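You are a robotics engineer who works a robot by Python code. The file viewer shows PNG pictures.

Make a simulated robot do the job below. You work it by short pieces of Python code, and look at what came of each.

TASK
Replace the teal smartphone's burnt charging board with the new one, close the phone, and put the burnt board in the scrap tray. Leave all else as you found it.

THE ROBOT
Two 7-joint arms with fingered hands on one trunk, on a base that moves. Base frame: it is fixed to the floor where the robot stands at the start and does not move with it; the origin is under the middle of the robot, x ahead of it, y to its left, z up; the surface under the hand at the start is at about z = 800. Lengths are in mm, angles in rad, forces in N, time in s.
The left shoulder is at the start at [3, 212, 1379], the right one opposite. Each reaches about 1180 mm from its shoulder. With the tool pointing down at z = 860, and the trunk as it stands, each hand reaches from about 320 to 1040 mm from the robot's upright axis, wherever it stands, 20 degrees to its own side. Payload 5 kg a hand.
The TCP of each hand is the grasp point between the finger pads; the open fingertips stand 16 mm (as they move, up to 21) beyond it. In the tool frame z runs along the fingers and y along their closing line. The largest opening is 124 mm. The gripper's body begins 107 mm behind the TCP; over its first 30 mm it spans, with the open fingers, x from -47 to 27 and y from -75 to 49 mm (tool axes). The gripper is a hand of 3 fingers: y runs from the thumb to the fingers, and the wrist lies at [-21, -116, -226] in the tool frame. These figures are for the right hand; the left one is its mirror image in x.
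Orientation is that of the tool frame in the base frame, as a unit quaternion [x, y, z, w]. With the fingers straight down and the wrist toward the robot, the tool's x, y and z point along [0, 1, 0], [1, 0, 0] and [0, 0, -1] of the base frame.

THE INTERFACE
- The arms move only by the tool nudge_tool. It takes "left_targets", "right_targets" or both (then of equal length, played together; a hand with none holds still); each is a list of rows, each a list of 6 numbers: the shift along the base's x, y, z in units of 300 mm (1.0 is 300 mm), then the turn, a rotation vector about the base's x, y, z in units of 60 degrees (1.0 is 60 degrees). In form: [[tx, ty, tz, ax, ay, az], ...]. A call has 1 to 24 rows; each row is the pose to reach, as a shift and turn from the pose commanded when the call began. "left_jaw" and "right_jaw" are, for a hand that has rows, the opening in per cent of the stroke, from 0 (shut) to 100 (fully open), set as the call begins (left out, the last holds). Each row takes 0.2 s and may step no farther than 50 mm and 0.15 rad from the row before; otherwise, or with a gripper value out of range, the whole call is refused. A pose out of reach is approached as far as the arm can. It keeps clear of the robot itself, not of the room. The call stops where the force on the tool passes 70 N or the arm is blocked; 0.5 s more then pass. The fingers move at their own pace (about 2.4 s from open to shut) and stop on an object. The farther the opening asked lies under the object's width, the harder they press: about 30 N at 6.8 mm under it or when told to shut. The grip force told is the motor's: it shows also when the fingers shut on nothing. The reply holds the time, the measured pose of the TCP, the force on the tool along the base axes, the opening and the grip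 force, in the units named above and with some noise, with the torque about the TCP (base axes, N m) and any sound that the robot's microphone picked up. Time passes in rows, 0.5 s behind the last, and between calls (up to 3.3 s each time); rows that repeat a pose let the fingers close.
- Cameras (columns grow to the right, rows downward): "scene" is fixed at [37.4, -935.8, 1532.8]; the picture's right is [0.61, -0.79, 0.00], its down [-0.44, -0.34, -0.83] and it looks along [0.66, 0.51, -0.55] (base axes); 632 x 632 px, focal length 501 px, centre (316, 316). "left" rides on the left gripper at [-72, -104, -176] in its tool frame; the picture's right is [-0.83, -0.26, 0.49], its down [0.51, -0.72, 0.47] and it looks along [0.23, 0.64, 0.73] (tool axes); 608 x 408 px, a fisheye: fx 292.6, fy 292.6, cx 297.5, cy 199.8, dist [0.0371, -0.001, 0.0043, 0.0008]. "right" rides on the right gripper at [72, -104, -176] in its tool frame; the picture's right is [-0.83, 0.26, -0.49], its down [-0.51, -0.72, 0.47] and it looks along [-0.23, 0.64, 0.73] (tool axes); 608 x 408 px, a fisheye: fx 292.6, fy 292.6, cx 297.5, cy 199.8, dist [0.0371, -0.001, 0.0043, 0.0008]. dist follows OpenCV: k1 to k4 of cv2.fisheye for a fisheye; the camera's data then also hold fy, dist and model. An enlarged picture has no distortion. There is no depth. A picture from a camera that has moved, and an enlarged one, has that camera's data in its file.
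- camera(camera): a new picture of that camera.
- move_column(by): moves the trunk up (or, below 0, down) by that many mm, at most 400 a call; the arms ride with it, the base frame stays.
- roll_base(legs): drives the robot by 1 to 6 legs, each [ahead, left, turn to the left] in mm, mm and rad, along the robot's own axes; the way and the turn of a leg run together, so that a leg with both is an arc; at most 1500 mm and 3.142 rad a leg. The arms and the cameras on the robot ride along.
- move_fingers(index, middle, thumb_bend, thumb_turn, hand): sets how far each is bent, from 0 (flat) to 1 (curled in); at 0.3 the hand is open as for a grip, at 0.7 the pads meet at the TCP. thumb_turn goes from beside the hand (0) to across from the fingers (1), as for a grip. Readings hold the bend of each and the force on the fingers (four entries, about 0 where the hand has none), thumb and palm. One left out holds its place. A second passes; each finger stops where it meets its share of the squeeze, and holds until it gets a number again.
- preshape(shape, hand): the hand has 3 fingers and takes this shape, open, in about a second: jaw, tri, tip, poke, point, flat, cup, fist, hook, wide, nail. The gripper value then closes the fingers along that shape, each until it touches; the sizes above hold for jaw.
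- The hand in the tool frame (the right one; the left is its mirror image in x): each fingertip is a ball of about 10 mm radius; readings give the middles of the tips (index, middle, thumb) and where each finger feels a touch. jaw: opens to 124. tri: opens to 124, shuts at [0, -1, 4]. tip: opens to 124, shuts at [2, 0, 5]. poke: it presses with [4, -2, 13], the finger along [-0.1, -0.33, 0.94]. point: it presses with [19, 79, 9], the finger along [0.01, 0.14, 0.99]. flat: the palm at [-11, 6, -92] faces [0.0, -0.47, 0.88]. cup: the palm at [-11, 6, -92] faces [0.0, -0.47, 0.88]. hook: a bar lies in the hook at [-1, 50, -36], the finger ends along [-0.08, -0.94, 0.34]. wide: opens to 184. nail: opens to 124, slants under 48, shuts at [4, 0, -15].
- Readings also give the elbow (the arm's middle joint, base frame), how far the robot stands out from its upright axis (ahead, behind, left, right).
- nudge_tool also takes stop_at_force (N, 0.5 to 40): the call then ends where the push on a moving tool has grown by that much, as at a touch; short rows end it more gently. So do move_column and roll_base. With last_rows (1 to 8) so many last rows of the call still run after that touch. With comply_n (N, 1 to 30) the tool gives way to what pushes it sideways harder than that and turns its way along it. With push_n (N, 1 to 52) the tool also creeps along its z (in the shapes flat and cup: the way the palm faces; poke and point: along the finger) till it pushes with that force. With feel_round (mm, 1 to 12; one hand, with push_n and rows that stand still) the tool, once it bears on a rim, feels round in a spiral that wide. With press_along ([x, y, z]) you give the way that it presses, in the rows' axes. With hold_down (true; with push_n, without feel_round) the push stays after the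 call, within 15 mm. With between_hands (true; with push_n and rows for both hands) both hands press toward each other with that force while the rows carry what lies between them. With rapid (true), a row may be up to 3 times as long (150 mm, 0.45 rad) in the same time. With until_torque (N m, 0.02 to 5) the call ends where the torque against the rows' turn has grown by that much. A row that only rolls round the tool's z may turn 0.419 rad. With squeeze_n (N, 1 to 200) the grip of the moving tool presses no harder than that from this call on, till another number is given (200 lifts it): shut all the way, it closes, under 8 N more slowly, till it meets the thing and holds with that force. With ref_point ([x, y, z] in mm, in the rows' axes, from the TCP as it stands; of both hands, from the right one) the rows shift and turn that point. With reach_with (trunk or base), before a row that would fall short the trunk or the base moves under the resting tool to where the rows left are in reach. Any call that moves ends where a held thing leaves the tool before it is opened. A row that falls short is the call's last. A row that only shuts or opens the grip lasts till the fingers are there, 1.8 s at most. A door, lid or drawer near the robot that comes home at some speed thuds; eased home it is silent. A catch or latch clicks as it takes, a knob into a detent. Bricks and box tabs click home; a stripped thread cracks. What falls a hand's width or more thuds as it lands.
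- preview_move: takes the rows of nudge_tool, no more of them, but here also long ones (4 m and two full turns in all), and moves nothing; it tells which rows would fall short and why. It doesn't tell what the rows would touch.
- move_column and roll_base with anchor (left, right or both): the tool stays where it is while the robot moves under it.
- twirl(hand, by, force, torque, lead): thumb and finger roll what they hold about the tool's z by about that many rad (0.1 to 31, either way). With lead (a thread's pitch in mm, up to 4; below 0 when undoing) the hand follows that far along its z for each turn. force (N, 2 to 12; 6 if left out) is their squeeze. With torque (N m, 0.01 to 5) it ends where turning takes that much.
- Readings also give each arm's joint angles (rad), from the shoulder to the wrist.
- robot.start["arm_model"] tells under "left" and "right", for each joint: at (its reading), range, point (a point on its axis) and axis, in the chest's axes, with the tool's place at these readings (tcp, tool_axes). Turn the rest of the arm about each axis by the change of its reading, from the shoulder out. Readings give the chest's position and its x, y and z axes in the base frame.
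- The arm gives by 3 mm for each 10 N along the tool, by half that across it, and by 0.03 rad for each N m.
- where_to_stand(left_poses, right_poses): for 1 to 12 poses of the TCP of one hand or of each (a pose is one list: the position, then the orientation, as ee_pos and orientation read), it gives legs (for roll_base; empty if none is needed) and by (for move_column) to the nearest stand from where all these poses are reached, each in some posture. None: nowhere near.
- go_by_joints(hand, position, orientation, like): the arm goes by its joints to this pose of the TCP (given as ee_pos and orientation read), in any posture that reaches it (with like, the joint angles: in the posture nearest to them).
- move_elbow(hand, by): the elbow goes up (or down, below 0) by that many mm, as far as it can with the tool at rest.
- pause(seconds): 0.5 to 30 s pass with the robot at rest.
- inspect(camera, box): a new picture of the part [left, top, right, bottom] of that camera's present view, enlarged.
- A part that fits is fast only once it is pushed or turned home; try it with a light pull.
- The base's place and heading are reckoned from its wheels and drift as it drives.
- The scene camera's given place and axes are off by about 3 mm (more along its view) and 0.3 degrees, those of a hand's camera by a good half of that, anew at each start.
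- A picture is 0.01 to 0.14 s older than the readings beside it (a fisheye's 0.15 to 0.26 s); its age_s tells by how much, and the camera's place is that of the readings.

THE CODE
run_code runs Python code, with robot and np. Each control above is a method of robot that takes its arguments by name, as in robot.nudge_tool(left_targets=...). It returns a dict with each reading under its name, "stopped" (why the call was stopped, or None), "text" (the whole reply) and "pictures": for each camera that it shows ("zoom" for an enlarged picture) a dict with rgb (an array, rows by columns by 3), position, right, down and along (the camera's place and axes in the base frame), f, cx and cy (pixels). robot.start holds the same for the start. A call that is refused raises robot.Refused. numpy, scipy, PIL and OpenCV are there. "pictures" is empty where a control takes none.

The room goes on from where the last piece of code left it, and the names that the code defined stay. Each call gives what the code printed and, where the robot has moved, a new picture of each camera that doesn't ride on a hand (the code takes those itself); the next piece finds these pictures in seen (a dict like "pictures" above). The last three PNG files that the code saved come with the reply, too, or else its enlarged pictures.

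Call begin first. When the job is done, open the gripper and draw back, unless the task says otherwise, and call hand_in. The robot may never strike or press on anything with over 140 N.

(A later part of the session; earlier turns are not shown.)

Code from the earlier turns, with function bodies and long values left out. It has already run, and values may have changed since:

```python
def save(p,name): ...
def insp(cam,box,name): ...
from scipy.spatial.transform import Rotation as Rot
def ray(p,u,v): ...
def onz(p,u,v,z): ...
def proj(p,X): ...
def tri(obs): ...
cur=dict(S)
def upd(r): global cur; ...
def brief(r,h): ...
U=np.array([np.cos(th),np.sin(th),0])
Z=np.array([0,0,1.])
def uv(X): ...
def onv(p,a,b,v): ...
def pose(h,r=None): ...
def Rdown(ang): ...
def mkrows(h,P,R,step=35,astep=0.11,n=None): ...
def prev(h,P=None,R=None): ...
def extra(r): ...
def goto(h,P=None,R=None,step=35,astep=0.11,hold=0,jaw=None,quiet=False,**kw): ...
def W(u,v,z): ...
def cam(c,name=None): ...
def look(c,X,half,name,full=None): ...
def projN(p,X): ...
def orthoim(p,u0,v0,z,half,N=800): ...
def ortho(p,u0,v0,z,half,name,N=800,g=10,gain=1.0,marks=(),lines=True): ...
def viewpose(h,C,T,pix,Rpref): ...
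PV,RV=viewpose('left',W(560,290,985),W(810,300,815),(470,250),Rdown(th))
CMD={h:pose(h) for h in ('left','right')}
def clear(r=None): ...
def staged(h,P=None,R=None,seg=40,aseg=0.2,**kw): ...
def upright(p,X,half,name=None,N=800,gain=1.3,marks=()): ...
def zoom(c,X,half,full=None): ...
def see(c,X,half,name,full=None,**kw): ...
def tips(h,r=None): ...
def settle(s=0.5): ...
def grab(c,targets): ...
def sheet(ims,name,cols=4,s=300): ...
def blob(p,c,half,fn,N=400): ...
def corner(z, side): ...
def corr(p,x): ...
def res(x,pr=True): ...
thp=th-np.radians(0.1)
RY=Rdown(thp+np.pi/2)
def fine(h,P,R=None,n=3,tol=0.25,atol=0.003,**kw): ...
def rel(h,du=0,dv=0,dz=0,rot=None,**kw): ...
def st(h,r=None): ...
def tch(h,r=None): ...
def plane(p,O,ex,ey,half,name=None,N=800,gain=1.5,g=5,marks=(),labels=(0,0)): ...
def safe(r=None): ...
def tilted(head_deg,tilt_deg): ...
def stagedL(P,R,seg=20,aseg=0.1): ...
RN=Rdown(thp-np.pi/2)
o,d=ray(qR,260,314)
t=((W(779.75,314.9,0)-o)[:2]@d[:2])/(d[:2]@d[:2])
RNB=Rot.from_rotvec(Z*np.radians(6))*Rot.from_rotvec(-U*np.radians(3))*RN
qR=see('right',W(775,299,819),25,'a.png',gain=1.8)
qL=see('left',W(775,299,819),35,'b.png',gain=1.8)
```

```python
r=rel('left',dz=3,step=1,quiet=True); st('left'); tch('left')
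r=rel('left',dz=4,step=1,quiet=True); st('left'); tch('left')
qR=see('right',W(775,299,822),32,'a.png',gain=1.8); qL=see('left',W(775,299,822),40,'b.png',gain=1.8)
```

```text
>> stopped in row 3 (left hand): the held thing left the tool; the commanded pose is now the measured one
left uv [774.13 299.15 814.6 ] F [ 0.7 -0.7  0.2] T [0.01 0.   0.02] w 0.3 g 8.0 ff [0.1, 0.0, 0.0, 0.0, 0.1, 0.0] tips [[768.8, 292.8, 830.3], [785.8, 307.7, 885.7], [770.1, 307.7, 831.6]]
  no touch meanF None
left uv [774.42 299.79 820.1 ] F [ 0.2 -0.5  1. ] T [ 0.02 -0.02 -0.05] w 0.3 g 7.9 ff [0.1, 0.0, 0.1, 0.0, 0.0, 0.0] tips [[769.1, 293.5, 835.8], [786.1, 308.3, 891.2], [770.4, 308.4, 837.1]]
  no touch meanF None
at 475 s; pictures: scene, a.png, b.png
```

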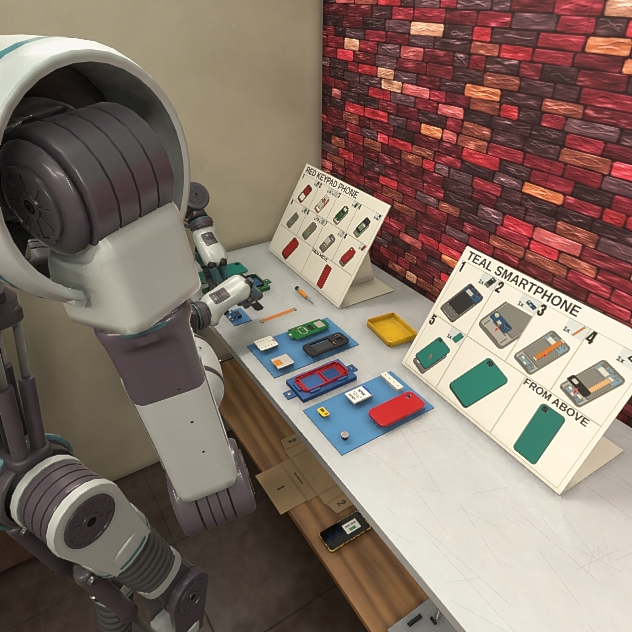

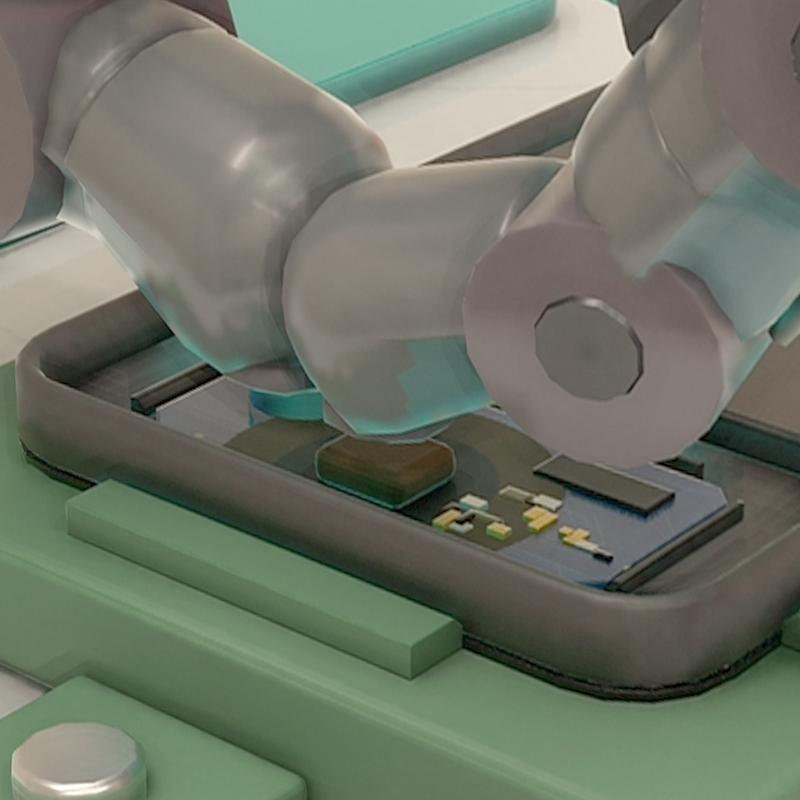

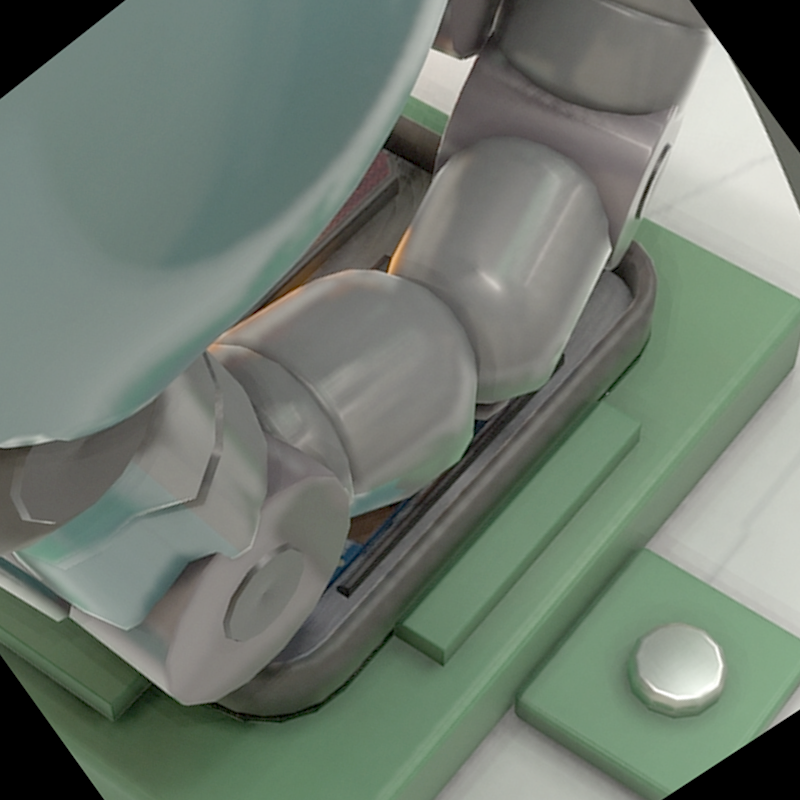

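```python
print('yellow now',uv(onz(qR,445,517,817.1)),'black',uv(onz(qR,602,554,816.8)),'rib end',uv(onz(qR,742,505,817)))
r=goto('left',jaw=6,hold=3,quiet=True,squeeze_n=2.5)
r=rel('left',dz=10,step=3,quiet=True); settle()
qR=see('right',W(775,299,819),25,'a.png',gain=1.8); qL=see('left',W(775,299,819),35,'b.png',gain=1.8)
```

```text
yellow now [769.  289.5 817.1] black [772.39 276.95 816.8 ] rib end [785.49 273.   817.  ]
at 478 s; pictures: scene, a.png, b.png
```

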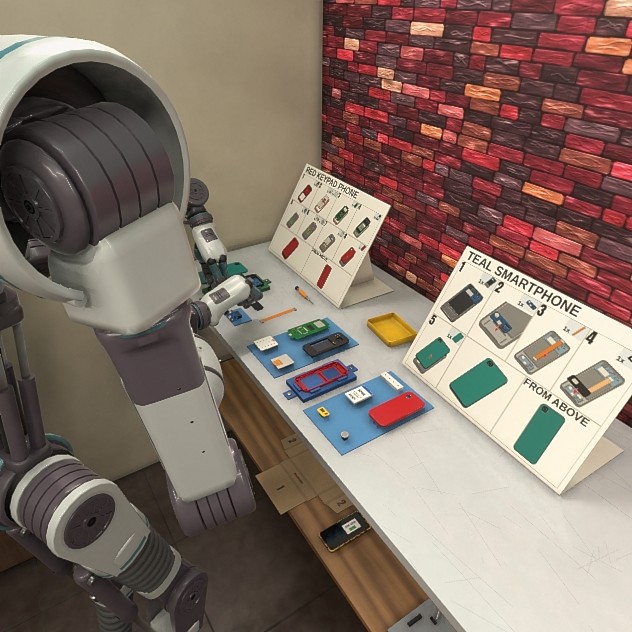

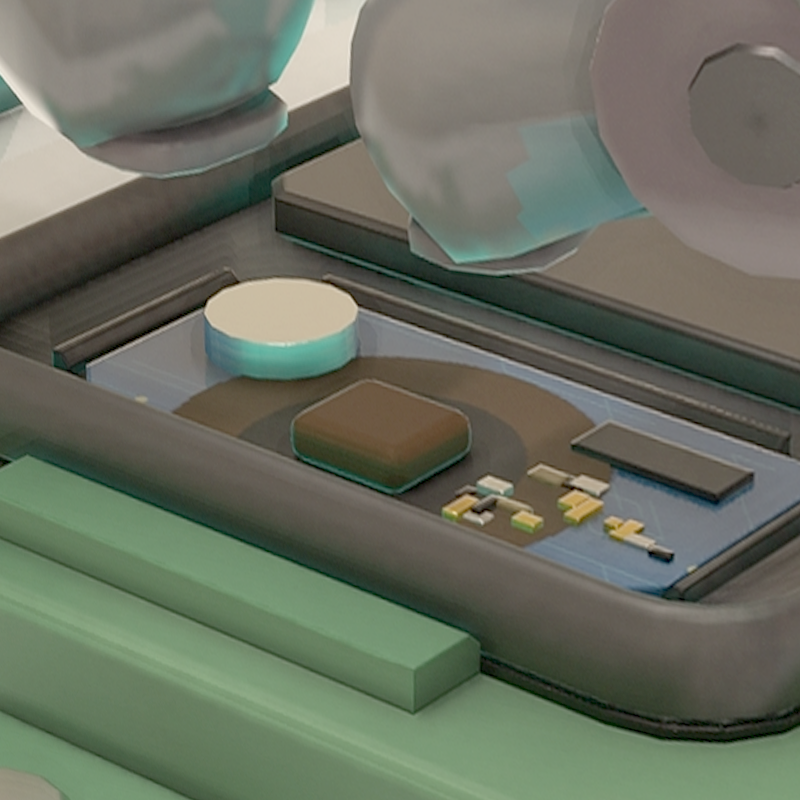

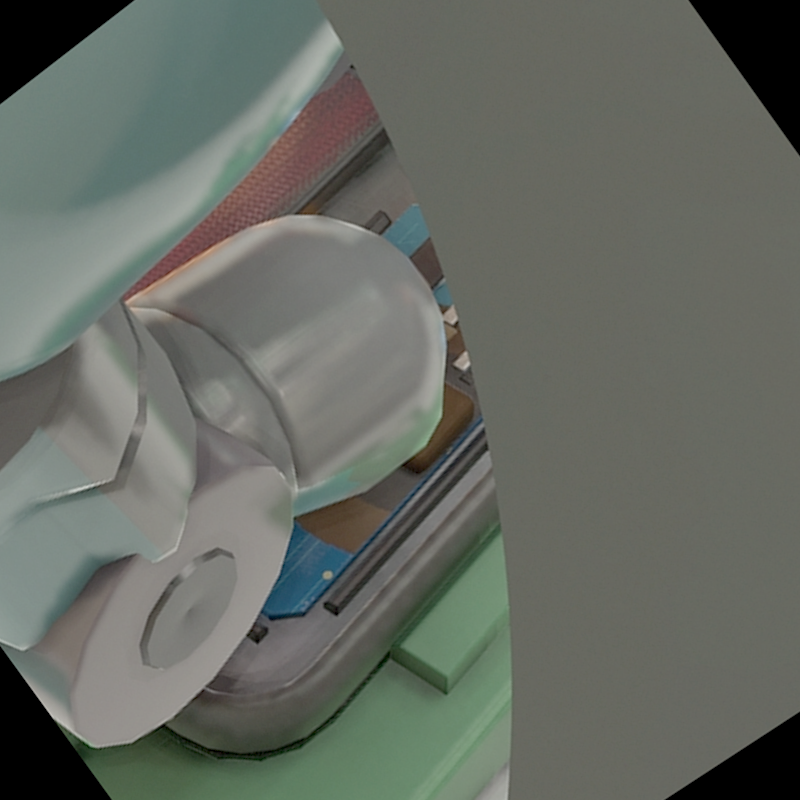

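```python
CMD['left']=pose('left')
r=goto('left',W(775.2,298.3,818),RNB,step=3,hold=1,quiet=True); st('left')
fine('left',W(774.8,298.3,816),None,n=2,tol=0.6)
r=rel('left',dz=-7,step=0.7,stop_at_force=1.5,quiet=True); st('left'); tch('left')
r=goto('left',hold=5,push_n=3,press_along=[0,0,-1],quiet=True); st('left'); tch('left')
qR=see('right',W(775,299,819),25,'a.png',gain=1.8); qL=see('left',W(775,299,819),35,'b.png',gain=1.8)
```

```text
left uv [774.89 295.16 817.9 ] F [ 0.2  0.5 -0.6] T [-0.02 -0.02  0.01] w 6.8 g 0.1 ff [0.0, 0.0, 0.0, 0.0, 0.0, 0.1] tips [[770.4, 282.0, 832.4], [786.7, 304.2, 874.5], [770.8, 310.3, 833.0]]
fine left [774.9  298.26 817.  ] err [-0.1   0.04 -1.  ] rot  F [ 0.22 -0.02  0.  ] 
   >> stopped in row 7 (left hand): the force on the tool changed by as much as was asked; the commanded pose now lies on the row's line, as far along as the tool got
left uv [774.76 298.64 813.3 ] F [0.1 0.1 0. ] T [ 0.04  0.03 -0.02] w 6.9 g 0.1 ff [0.0, 0.0, 0.0, 0.1, 0.2, 0.0] tips [[770.3, 285.5, 827.8], [786.6, 307.5, 869.9], [770.0, 313.9, 829.1]]
  touch [None, None, [777.4, 310.6, 819.0]] meanF None
left uv [775.8  298.71 812.7 ] F [0.1 1.1 3.5] T [0.02 0.02 0.02] w 6.9 g 0.0 ff [0.2, 0.0, 0.0, 0.1, 3.5, 0.0] tips [[771.3, 285.5, 827.2], [787.6, 307.6, 869.3], [771.4, 313.2, 829.7]]
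  touch [None, None, [776.4, 311.6, 817.8]] meanF [0.14 0.47 2.03]
at 484 s; pictures: scene, a.png, b.png
```

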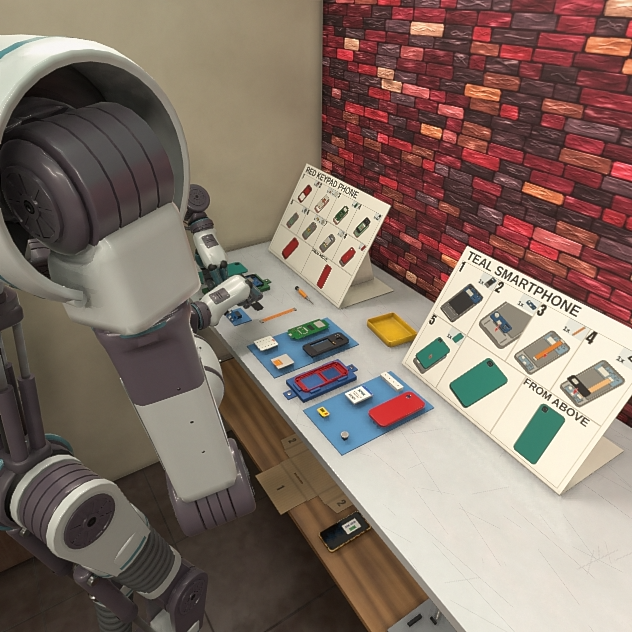

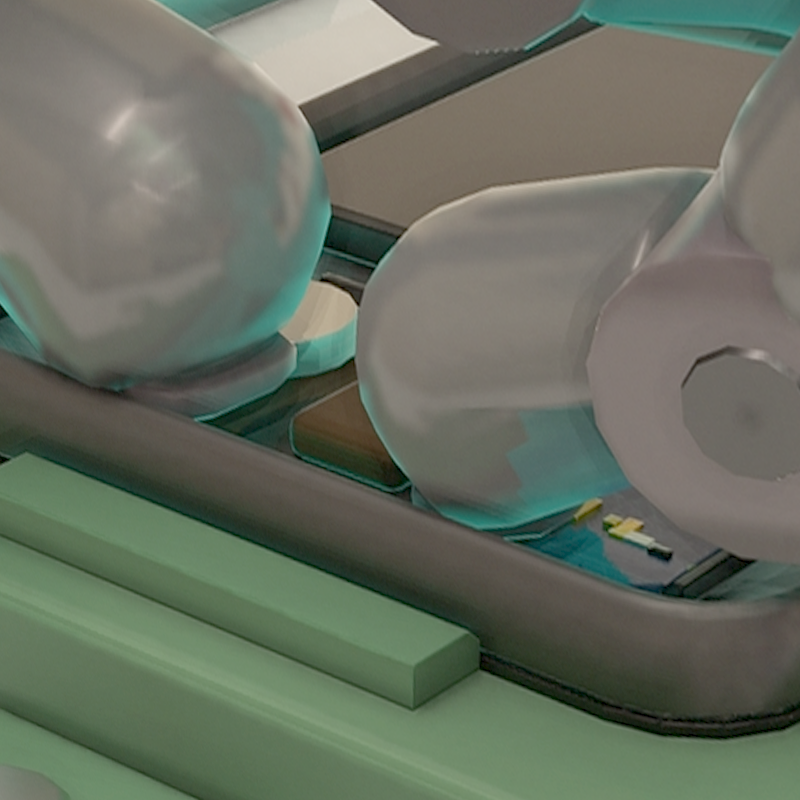

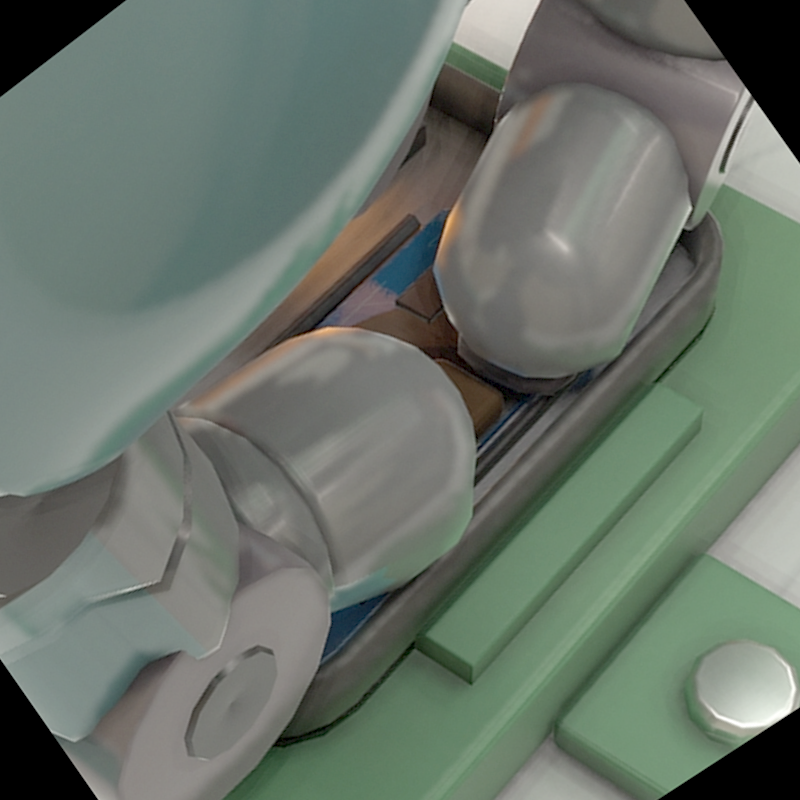

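```python
CMD['left']=pose('left')
r=rel('left',dz=3.5,du=-2.8,dv=-0.5,step=1,hold=1,quiet=True); st('left')
r=rel('left',dz=-6,step=0.7,stop_at_force=1.5,quiet=True); st('left'); tch('left')
r=goto('left',hold=5,push_n=3,press_along=[0,0,-1],quiet=True); st('left'); tch('left')
qR=see('right',W(775,299,819),25,'a.png',gain=1.8)
r=goto('left',jaw=0,hold=10,push_n=3,press_along=[0,0,-1],squeeze_n=2,quiet=True); st('left'); tch('left')
qR=see('right',W(775,299,819),25,'b.png',gain=1.8); qL=see('left',W(775,299,819),35,'c.png',gain=1.8)
```

```text
left uv [773.44 296.75 815.4 ] F [2.8 1.  0.5] T [0.02 0.02 0.02] w 6.9 g 0.1 ff [2.9, 0.1, 0.0, 0.0, 0.0, 0.1] tips [[769.9, 283.3, 830.4], [785.4, 305.7, 872.0], [768.6, 312.0, 830.6]]
   >> stopped in row 3 (left hand): the force on the tool changed by as much as was asked; the commanded pose now lies on the row's line, as far along as the tool got
left uv [771.58 297.97 815.2 ] F [ 0.1 -0.2  0.5] T [0.03 0.   0.  ] w 7.7 g 0.0 ff [0.0, 0.1, 0.0, 0.0, 0.1, 0.0] tips [[766.7, 283.9, 831.1], [783.5, 306.9, 871.8], [767.3, 312.2, 829.7]]
  no touch meanF None
left uv [771.82 297.63 814.8 ] F [0.5 0.7 3.3] T [-0.01  0.03 -0.01] w 8.2 g 0.1 ff [3.1, 0.0, 0.0, 0.1, 0.1, 0.0] tips [[767.5, 284.9, 830.3], [783.9, 306.7, 871.4], [767.6, 313.0, 831.1]]
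  touch [[762.4, 289.7, 820.0], None, None] meanF [-0.07 -0.11  2.49]
left uv [771.67 297.47 814.8 ] F [-0.2 -0.3  2.1] T [0.03 0.08 0.03] w 0.0 g 2.3 ff [4.9, 0.1, 0.1, 0.0, 0.1, 0.1] tips [[765.6, 290.9, 830.0], [784.2, 306.9, 876.1], [768.0, 308.4, 831.2]]
  touch [[763.3, 297.5, 823.7], None, None] meanF [-0.38 -0.99  2.92]
at 491 s; pictures: scene, a.png, b.png, c.png
```

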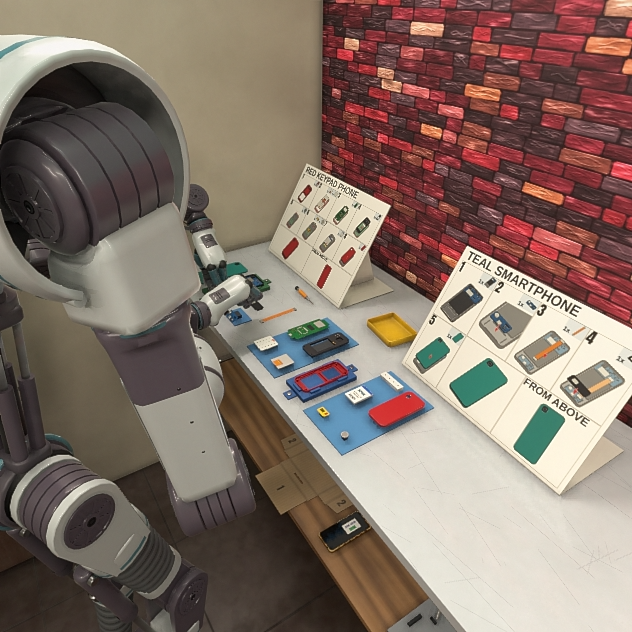

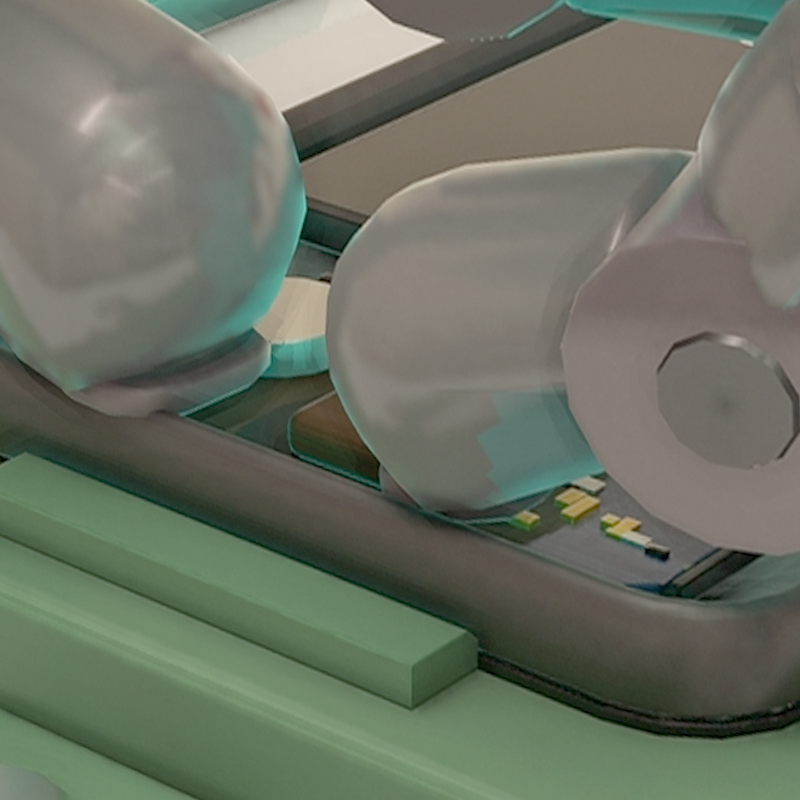

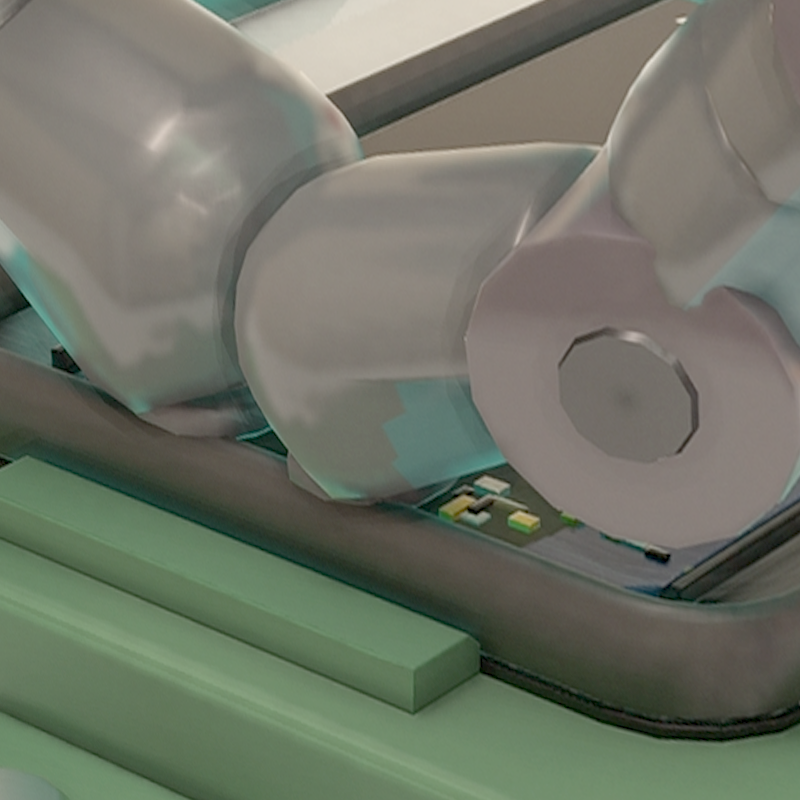

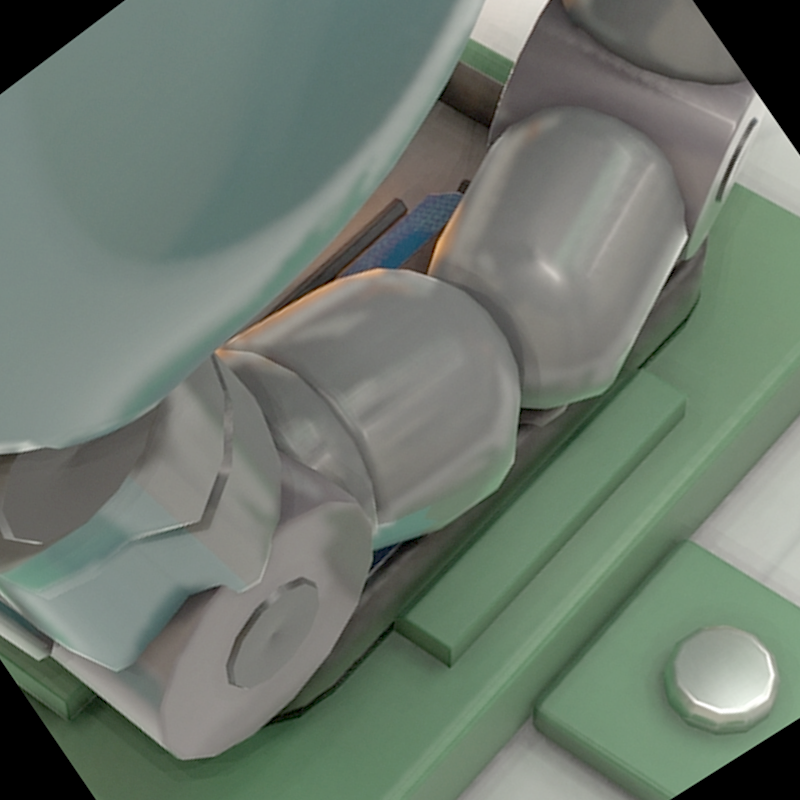

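```python
r=goto('left',jaw=8,hold=3,quiet=True); CMD['left']=pose('left')
r=rel('left',dz=55,step=6,quiet=True)
for a in range(75,-1,-15):
    ok=stagedL(W(790,310,875),Rdown(thp-np.radians(a)),aseg=0.1)
    if not ok: break
r=upd(robot.preshape(shape='fist',hand='left'))
ok=ok and stagedL(PV,RV); print(ok,clear())
```

```text
>> stopped in row 3 (left hand): the held thing left the tool; the commanded pose is now the measured one
t=495.7 left pos=[848.3  11.5 876. ] q=[0.999, -0.053, -0.002, -0.001] F=[-0.1, 0.9, 0.1] T=[0.01, 0.02, 0.0] w=9.1 g=0.0 stop=None uv [789.47 310.61 876.  ] elb [ 353.  332. 1045.]
t=498.0 left pos=[848.4   9.7 875.1] q=[0.997, 0.08, 0.0, 0.001] F=[-0.6, -0.1, -0.1] T=[0.02, -0.02, 0.0] w=9.1 g=0.0 stop=None uv [790.2  308.96 875.1 ] elb [ 323.  324. 1027.]
t=500.2 left pos=[848.9  10.5 876.4] q=[0.978, 0.209, -0.001, -0.001] F=[0.0, -0.4, -0.2] T=[-0.02, 0.01, -0.03] w=9.1 g=0.1 stop=None uv [790.39 309.89 876.4 ] elb [ 298.  315. 1017.]
HALT t=500.2 left pos=[848.9  10.5 876.4] q=[0.978, 0.209, -0.001, -0.001] F=[0.0, -0.4, -0.2] T=[-0.02, 0.01, -0.03] w=9.1 g=0.1 stop=None [ 298.15  314.6  1017.1 ] [ 495.09 -372.66  903.8 ]
elbow [310.79 288.48 992.5 ] (np.float64(154.1174603099349), np.float64(256.51938391510697))
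t=501.5 left pos=[849.   10.3 876.5] q=[0.978, 0.209, 0.0, 0.0] F=[0.1, -0.2, 0.2] T=[-0.03, -0.03, 0.01] w=9.1 g=0.0 stop=None uv [790.55 309.74 876.5 ] elb [311. 288. 992.]
t=504.1 left pos=[848.6  11.3 875.2] q=[0.942, 0.335, 0.0, -0.001] F=[0.5, -0.3, 0.9] T=[-0.02, 0.01, -0.02] w=9.1 g=0.0 stop=None uv [789.82 310.53 875.2 ] elb [292. 266. 978.]
t=506.6 left pos=[847.1  10.6 874.7] q=[0.892, 0.453, -0.002, 0.0] F=[-0.3, 0.1, -0.1] T=[0.0, 0.01, -0.02] w=9.1 g=0.2 stop=None uv [788.67 309.34 874.7 ] elb [278. 242. 963.]
t=509.1 left pos=[848.1  10.3 876.6] q=[0.824, 0.566, -0.002, 0.002] F=[0.0, -1.4, -0.4] T=[-0.03, 0.01, -0.02] w=9.1 g=0.0 stop=None uv [789.71 309.42 876.6 ] elb [276. 215. 947.]
t=518.2 left pos=[827.3 120.3 923.3] q=[0.721, 0.602, 0.251, 0.236] F=[-0.3, -0.5, 0.5] T=[-0.03, 0.02, -0.02] w=118.9 g=0.1 stop=None uv [731.37 404.96 923.3 ] elb [120. 156. 935.]
True (np.float64(214.16159528224912), np.float64(389.1615952822491))
at 518 s; pictures: scene
```

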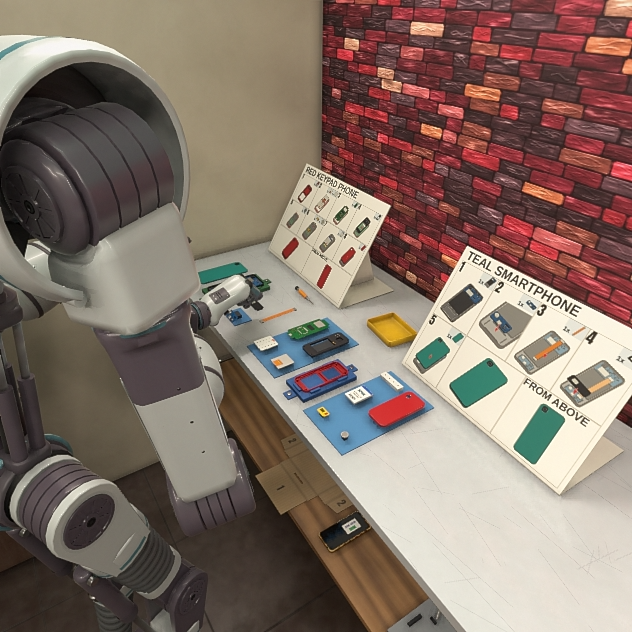

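```python
CMD['right']=pose('right')
ok=ok and staged('right',W(830,140,905),seg=25)
r=upd(robot.preshape(shape='nail',hand='right'))
r=goto('right',jaw=8,hold=6,squeeze_n=2.5,quiet=True)
RM=Rot.from_rotvec(U*np.radians(2))*Rdown(thp+np.radians(108))
prev('right',W(784,314,830),RM)
ok=ok and staged('right',W(830,230,880),RY,seg=30,aseg=0.15)
ok=ok and staged('right',W(800,300,860),RM,seg=25,aseg=0.12)
ok=ok and staged('right',W(784,314,826),RM,seg=15); settle(); st('right')
qL=see('left',W(779,308,820),28,'a.png',gain=1.8); qR=see('right',W(779,308,820),35,'b.png',gain=1.8)
```

```text
t=520.6 right pos=[ 826.5 -162.8  906.3] q=[0.755, 0.501, 0.367, 0.212] F=[0.4, 0.1, -0.3] T=[0.01, 0.01, -0.02] w=0.0 g=0.2 stop=None uv [830.69 139.86 906.3 ] elb [ 500. -359.  904.]
every row is in reach
right fingertips at the last pose, as now bent (base frame): [[840.0, 31.0, 846.0], [857.0, 10.0, 887.0], [841.0, 0.0, 847.0]]
t=535.4 right pos=[858.7 -78.1 880.4] q=[0.179, 0.984, 0.002, 0.002] F=[0.3, 0.4, -0.5] T=[0.01, -0.03, -0.01] w=11.1 g=0.0 stop=None uv [830.87 230.47 880.4 ] elb [ 834. -330. 1118.]
t=538.2 right pos=[856.1  -2.6 860.7] q=[0.025, 0.999, 0.019, 0.007] F=[-0.2, 0.3, -0.2] T=[0.02, -0.01, 0.0] w=11.1 g=0.0 stop=None uv [801.75 300.18 860.7 ] elb [ 824. -253. 1118.]
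t=540.4 right pos=[845.6  16.9 826.8] q=[0.025, 0.999, 0.019, 0.007] F=[0.7, -0.1, 0.1] T=[-0.02, -0.01, -0.02] w=11.1 g=0.1 stop=None uv [785.04 314.71 826.8 ] elb [ 805. -236. 1102.]
right uv [785.09 314.3  826.7 ] F [ 0.4  0.5 -0.2] T [ 0.01 -0.02 -0.04] w 11.1 g 0.1 ff [0.0, 0.0, 0.0, 0.0, 0.0, 0.1] tips [[774.5, 326.1, 841.7], [798.0, 312.2, 883.6], [787.1, 296.9, 842.7]]
at 541 s; pictures: scene, a.png, b.png
```

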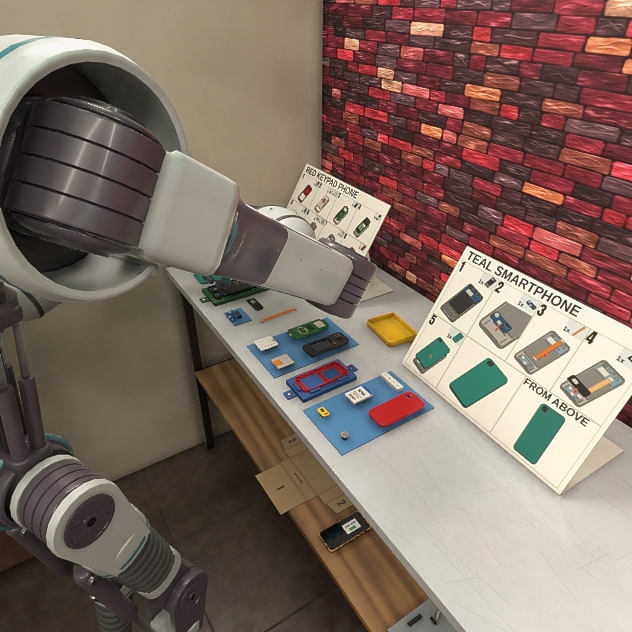

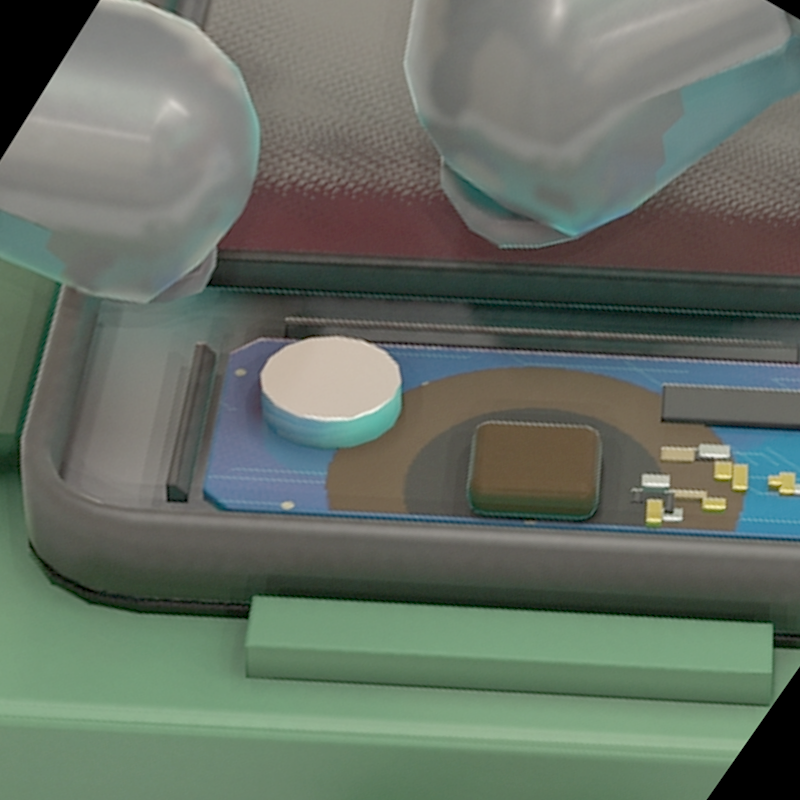

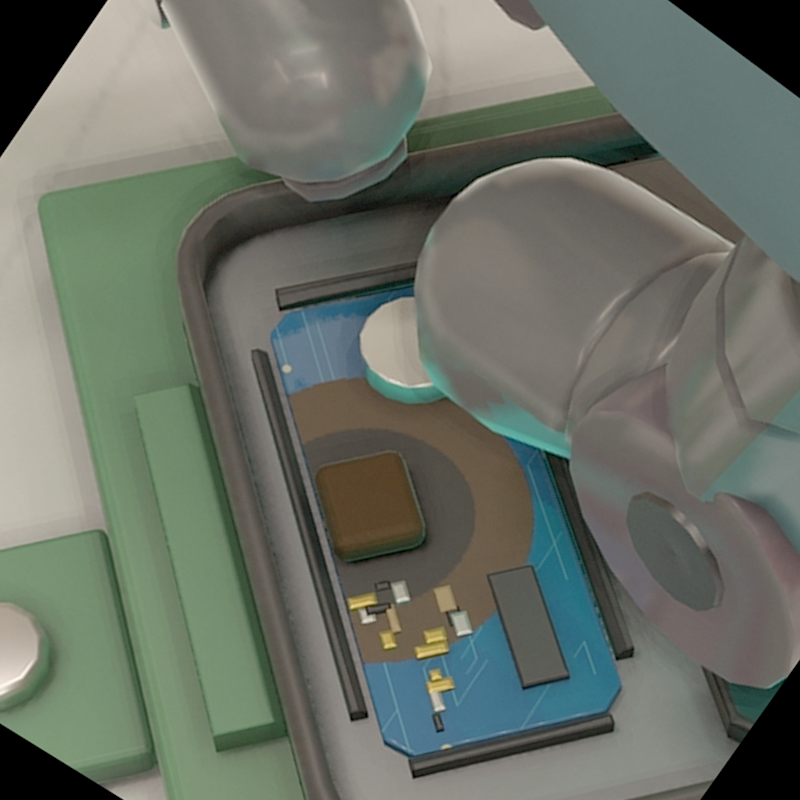

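```python
print(cur['left_shape'],cur['left_bend'],cur['left_fingertips'],cur['left_gripper_width'],cur['left_finger forces'])
for k,a,b in [('motor',(331,379),(407,342)),('yellow',(654,509),(362,601)),('nail far',(216,252),(406,148)),('dot',(287,506),(287,369))]:
    X,e=tri([(qL,*a),(qR,*b)]); print(k,uv(X),round(e[0],2))
p=cam('left','a.png')
```

```text
fist [1.0, 1.0, 0.84, 0.83] [[-8.6, -6.1, -70.4], [13.7, -8.9, -68.3], [-26.6, 19.9, -23.2]] 118.9 [0.1, 0.1, 0.1, 0.0, 0.1, 0.1]
motor [780.92 313.3  820.36] 0.35
yellow [771.14 289.98 818.  ] 0.2
nail far [782.8  322.93 831.59] 2.75
dot [770.33 315.26 817.2 ] 0.36
at 541 s; pictures: a.png
```

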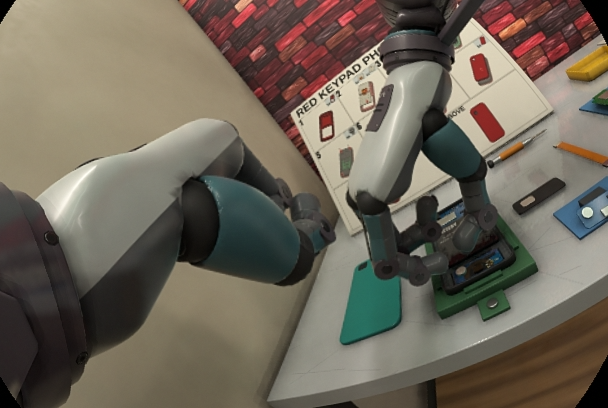

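```python
CMD['right']=pose('right')
r=rel('right',dz=-7,du=0.3,dv=-0.3,step=2,hold=1,quiet=True); st('right')
qL=see('left',W(779,308,820),28,'c.png',gain=1.8)
r=rel('right',dz=-9,step=0.7,stop_at_force=1.5,quiet=True); st('right'); tch('right')
r=goto('right',hold=5,push_n=2.5,press_along=[0,0,-1],quiet=True); st('right'); tch('right')
qL=see('left',W(779,308,820),28,'a.png',gain=1.8); qR=see('right',W(779,308,820),35,'b.png',gain=1.8)
```

```text
right uv [785.51 313.18 818.3 ] F [-0.4  1.1 -0.7] T [-0.01  0.02 -0.03] w 11.1 g 0.0 ff [0.1, 0.0, 0.0, 0.1, 0.0, 0.1] tips [[774.9, 324.9, 833.3], [798.4, 311.1, 875.2], [787.5, 295.7, 834.3]]
   >> stopped in row 12 (right hand): the force on the tool changed by as much as was asked; the commanded pose now lies on the row's line, as far along as the tool got
right uv [784.91 313.06 812.8 ] F [-0.3 -0.6  0.8] T [ 0.01 -0.01 -0.01] w 11.0 g 0.0 ff [1.2, 0.0, 0.1, 0.1, 0.0, 0.1] tips [[774.9, 324.7, 827.6], [797.9, 310.8, 869.7], [787.0, 295.6, 828.8]]
  touch [[774.8, 330.3, 819.1], None, None] meanF None
right uv [785.24 313.61 813.  ] F [-0.5  0.   2.6] T [0.09 0.05 0.  ] w 10.5 g 0.1 ff [2.7, 0.0, 0.0, 0.0, 0.0, 0.0] tips [[775.2, 325.2, 827.8], [798.2, 311.4, 869.9], [787.3, 296.1, 829.0]]
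  touch [[775.4, 330.8, 819.3], None, None] meanF [-0.22 -0.71  1.77]
at 546 s; pictures: scene, c.png, a.png, b.png
```

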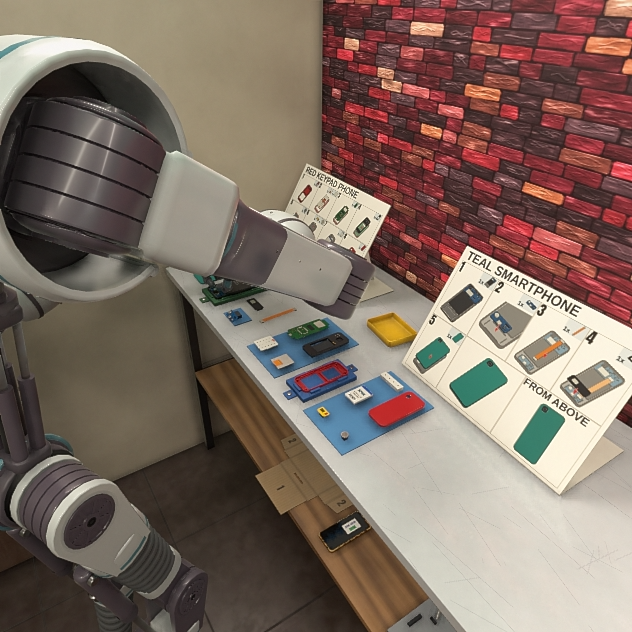

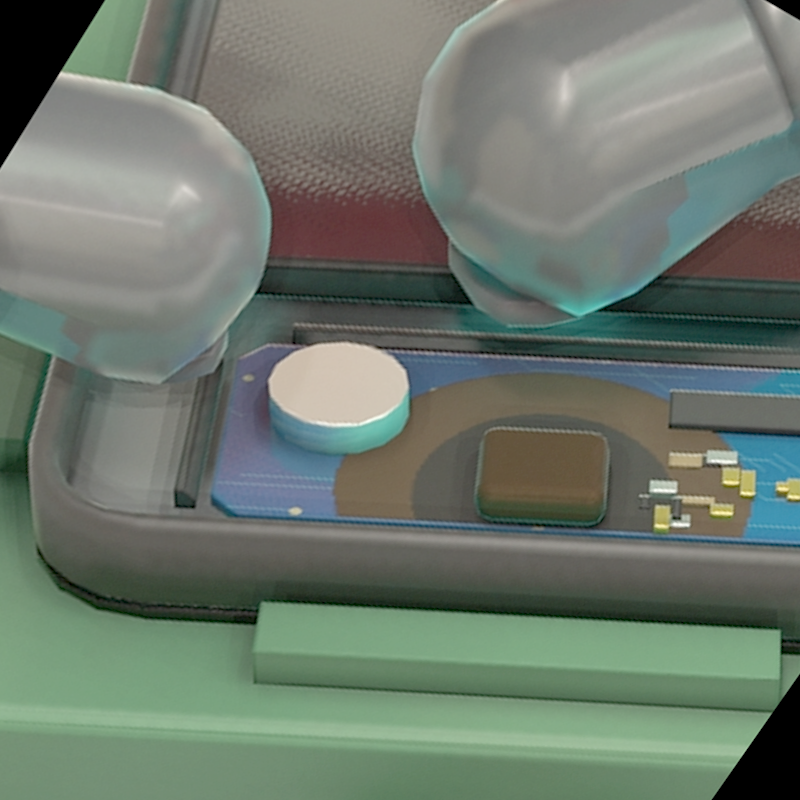

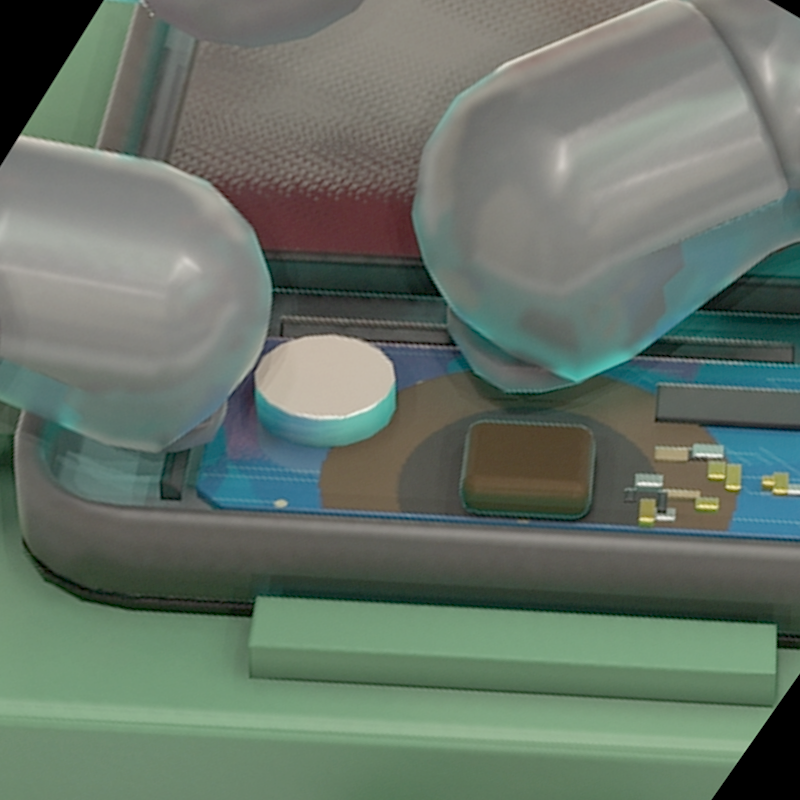

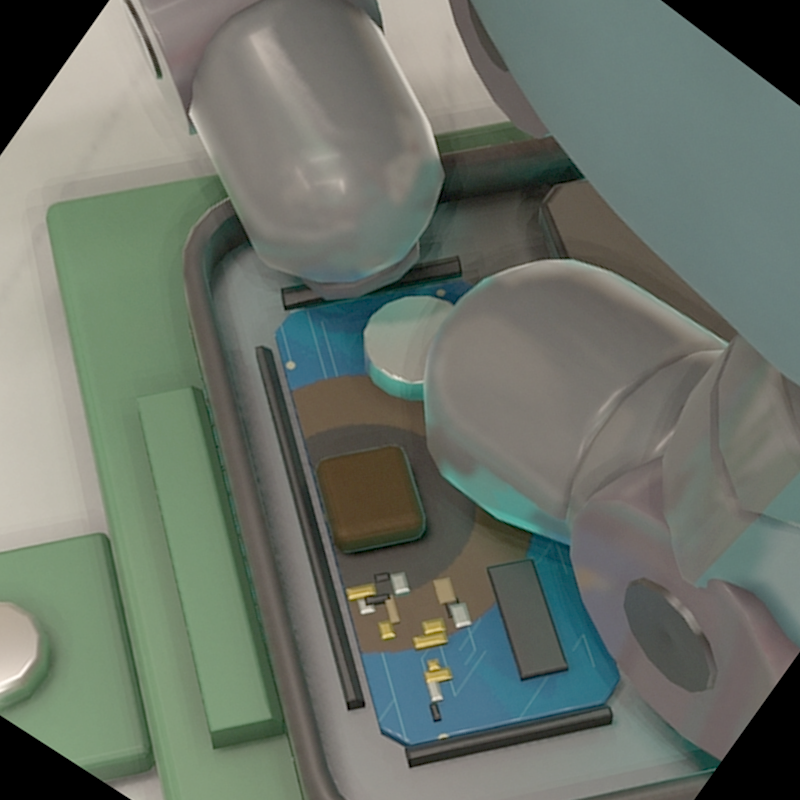

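```python
r=goto('right',jaw=0,hold=12,push_n=2.5,press_along=[0,0,-1],squeeze_n=2.5,quiet=True); st('right'); tch('right')
qL=see('left',W(779,308,820),28,'a.png',gain=1.8)
BOARD_SEAT=pose('right')
r=rel('right',dz=4,step=1,quiet=True); st('right'); tch('right')
qL=see('left',W(779,308,820),28,'b.png',gain=1.8); qR=see('right',W(779,308,820),35,'c.png',gain=1.8)
```

```text
right uv [785.9  315.25 812.4 ] F [-0.9  3.   2.6] T [ 0.02 -0.    0.  ] w 0.9 g 2.5 ff [5.6, 0.1, 0.0, 0.0, 0.0, 0.0] tips [[776.5, 323.4, 827.0], [799.4, 312.7, 875.0], [786.2, 304.0, 829.0]]
  touch [[779.5, 322.2, 818.4], None, None] meanF [-0.23  2.68  2.31]
right uv [786.99 315.77 814.4 ] F [-0.7  2.3  0.1] T [-0.05  0.   -0.02] w 0.7 g 2.1 ff [2.5, 0.1, 0.0, 0.0, 0.0, 0.0] tips [[777.6, 323.9, 829.0], [800.5, 313.3, 877.0], [787.2, 304.6, 831.0]]
  touch [[781.4, 318.3, 820.2], None, None] meanF None
at 550 s; pictures: scene, a.png, b.png, c.png
```

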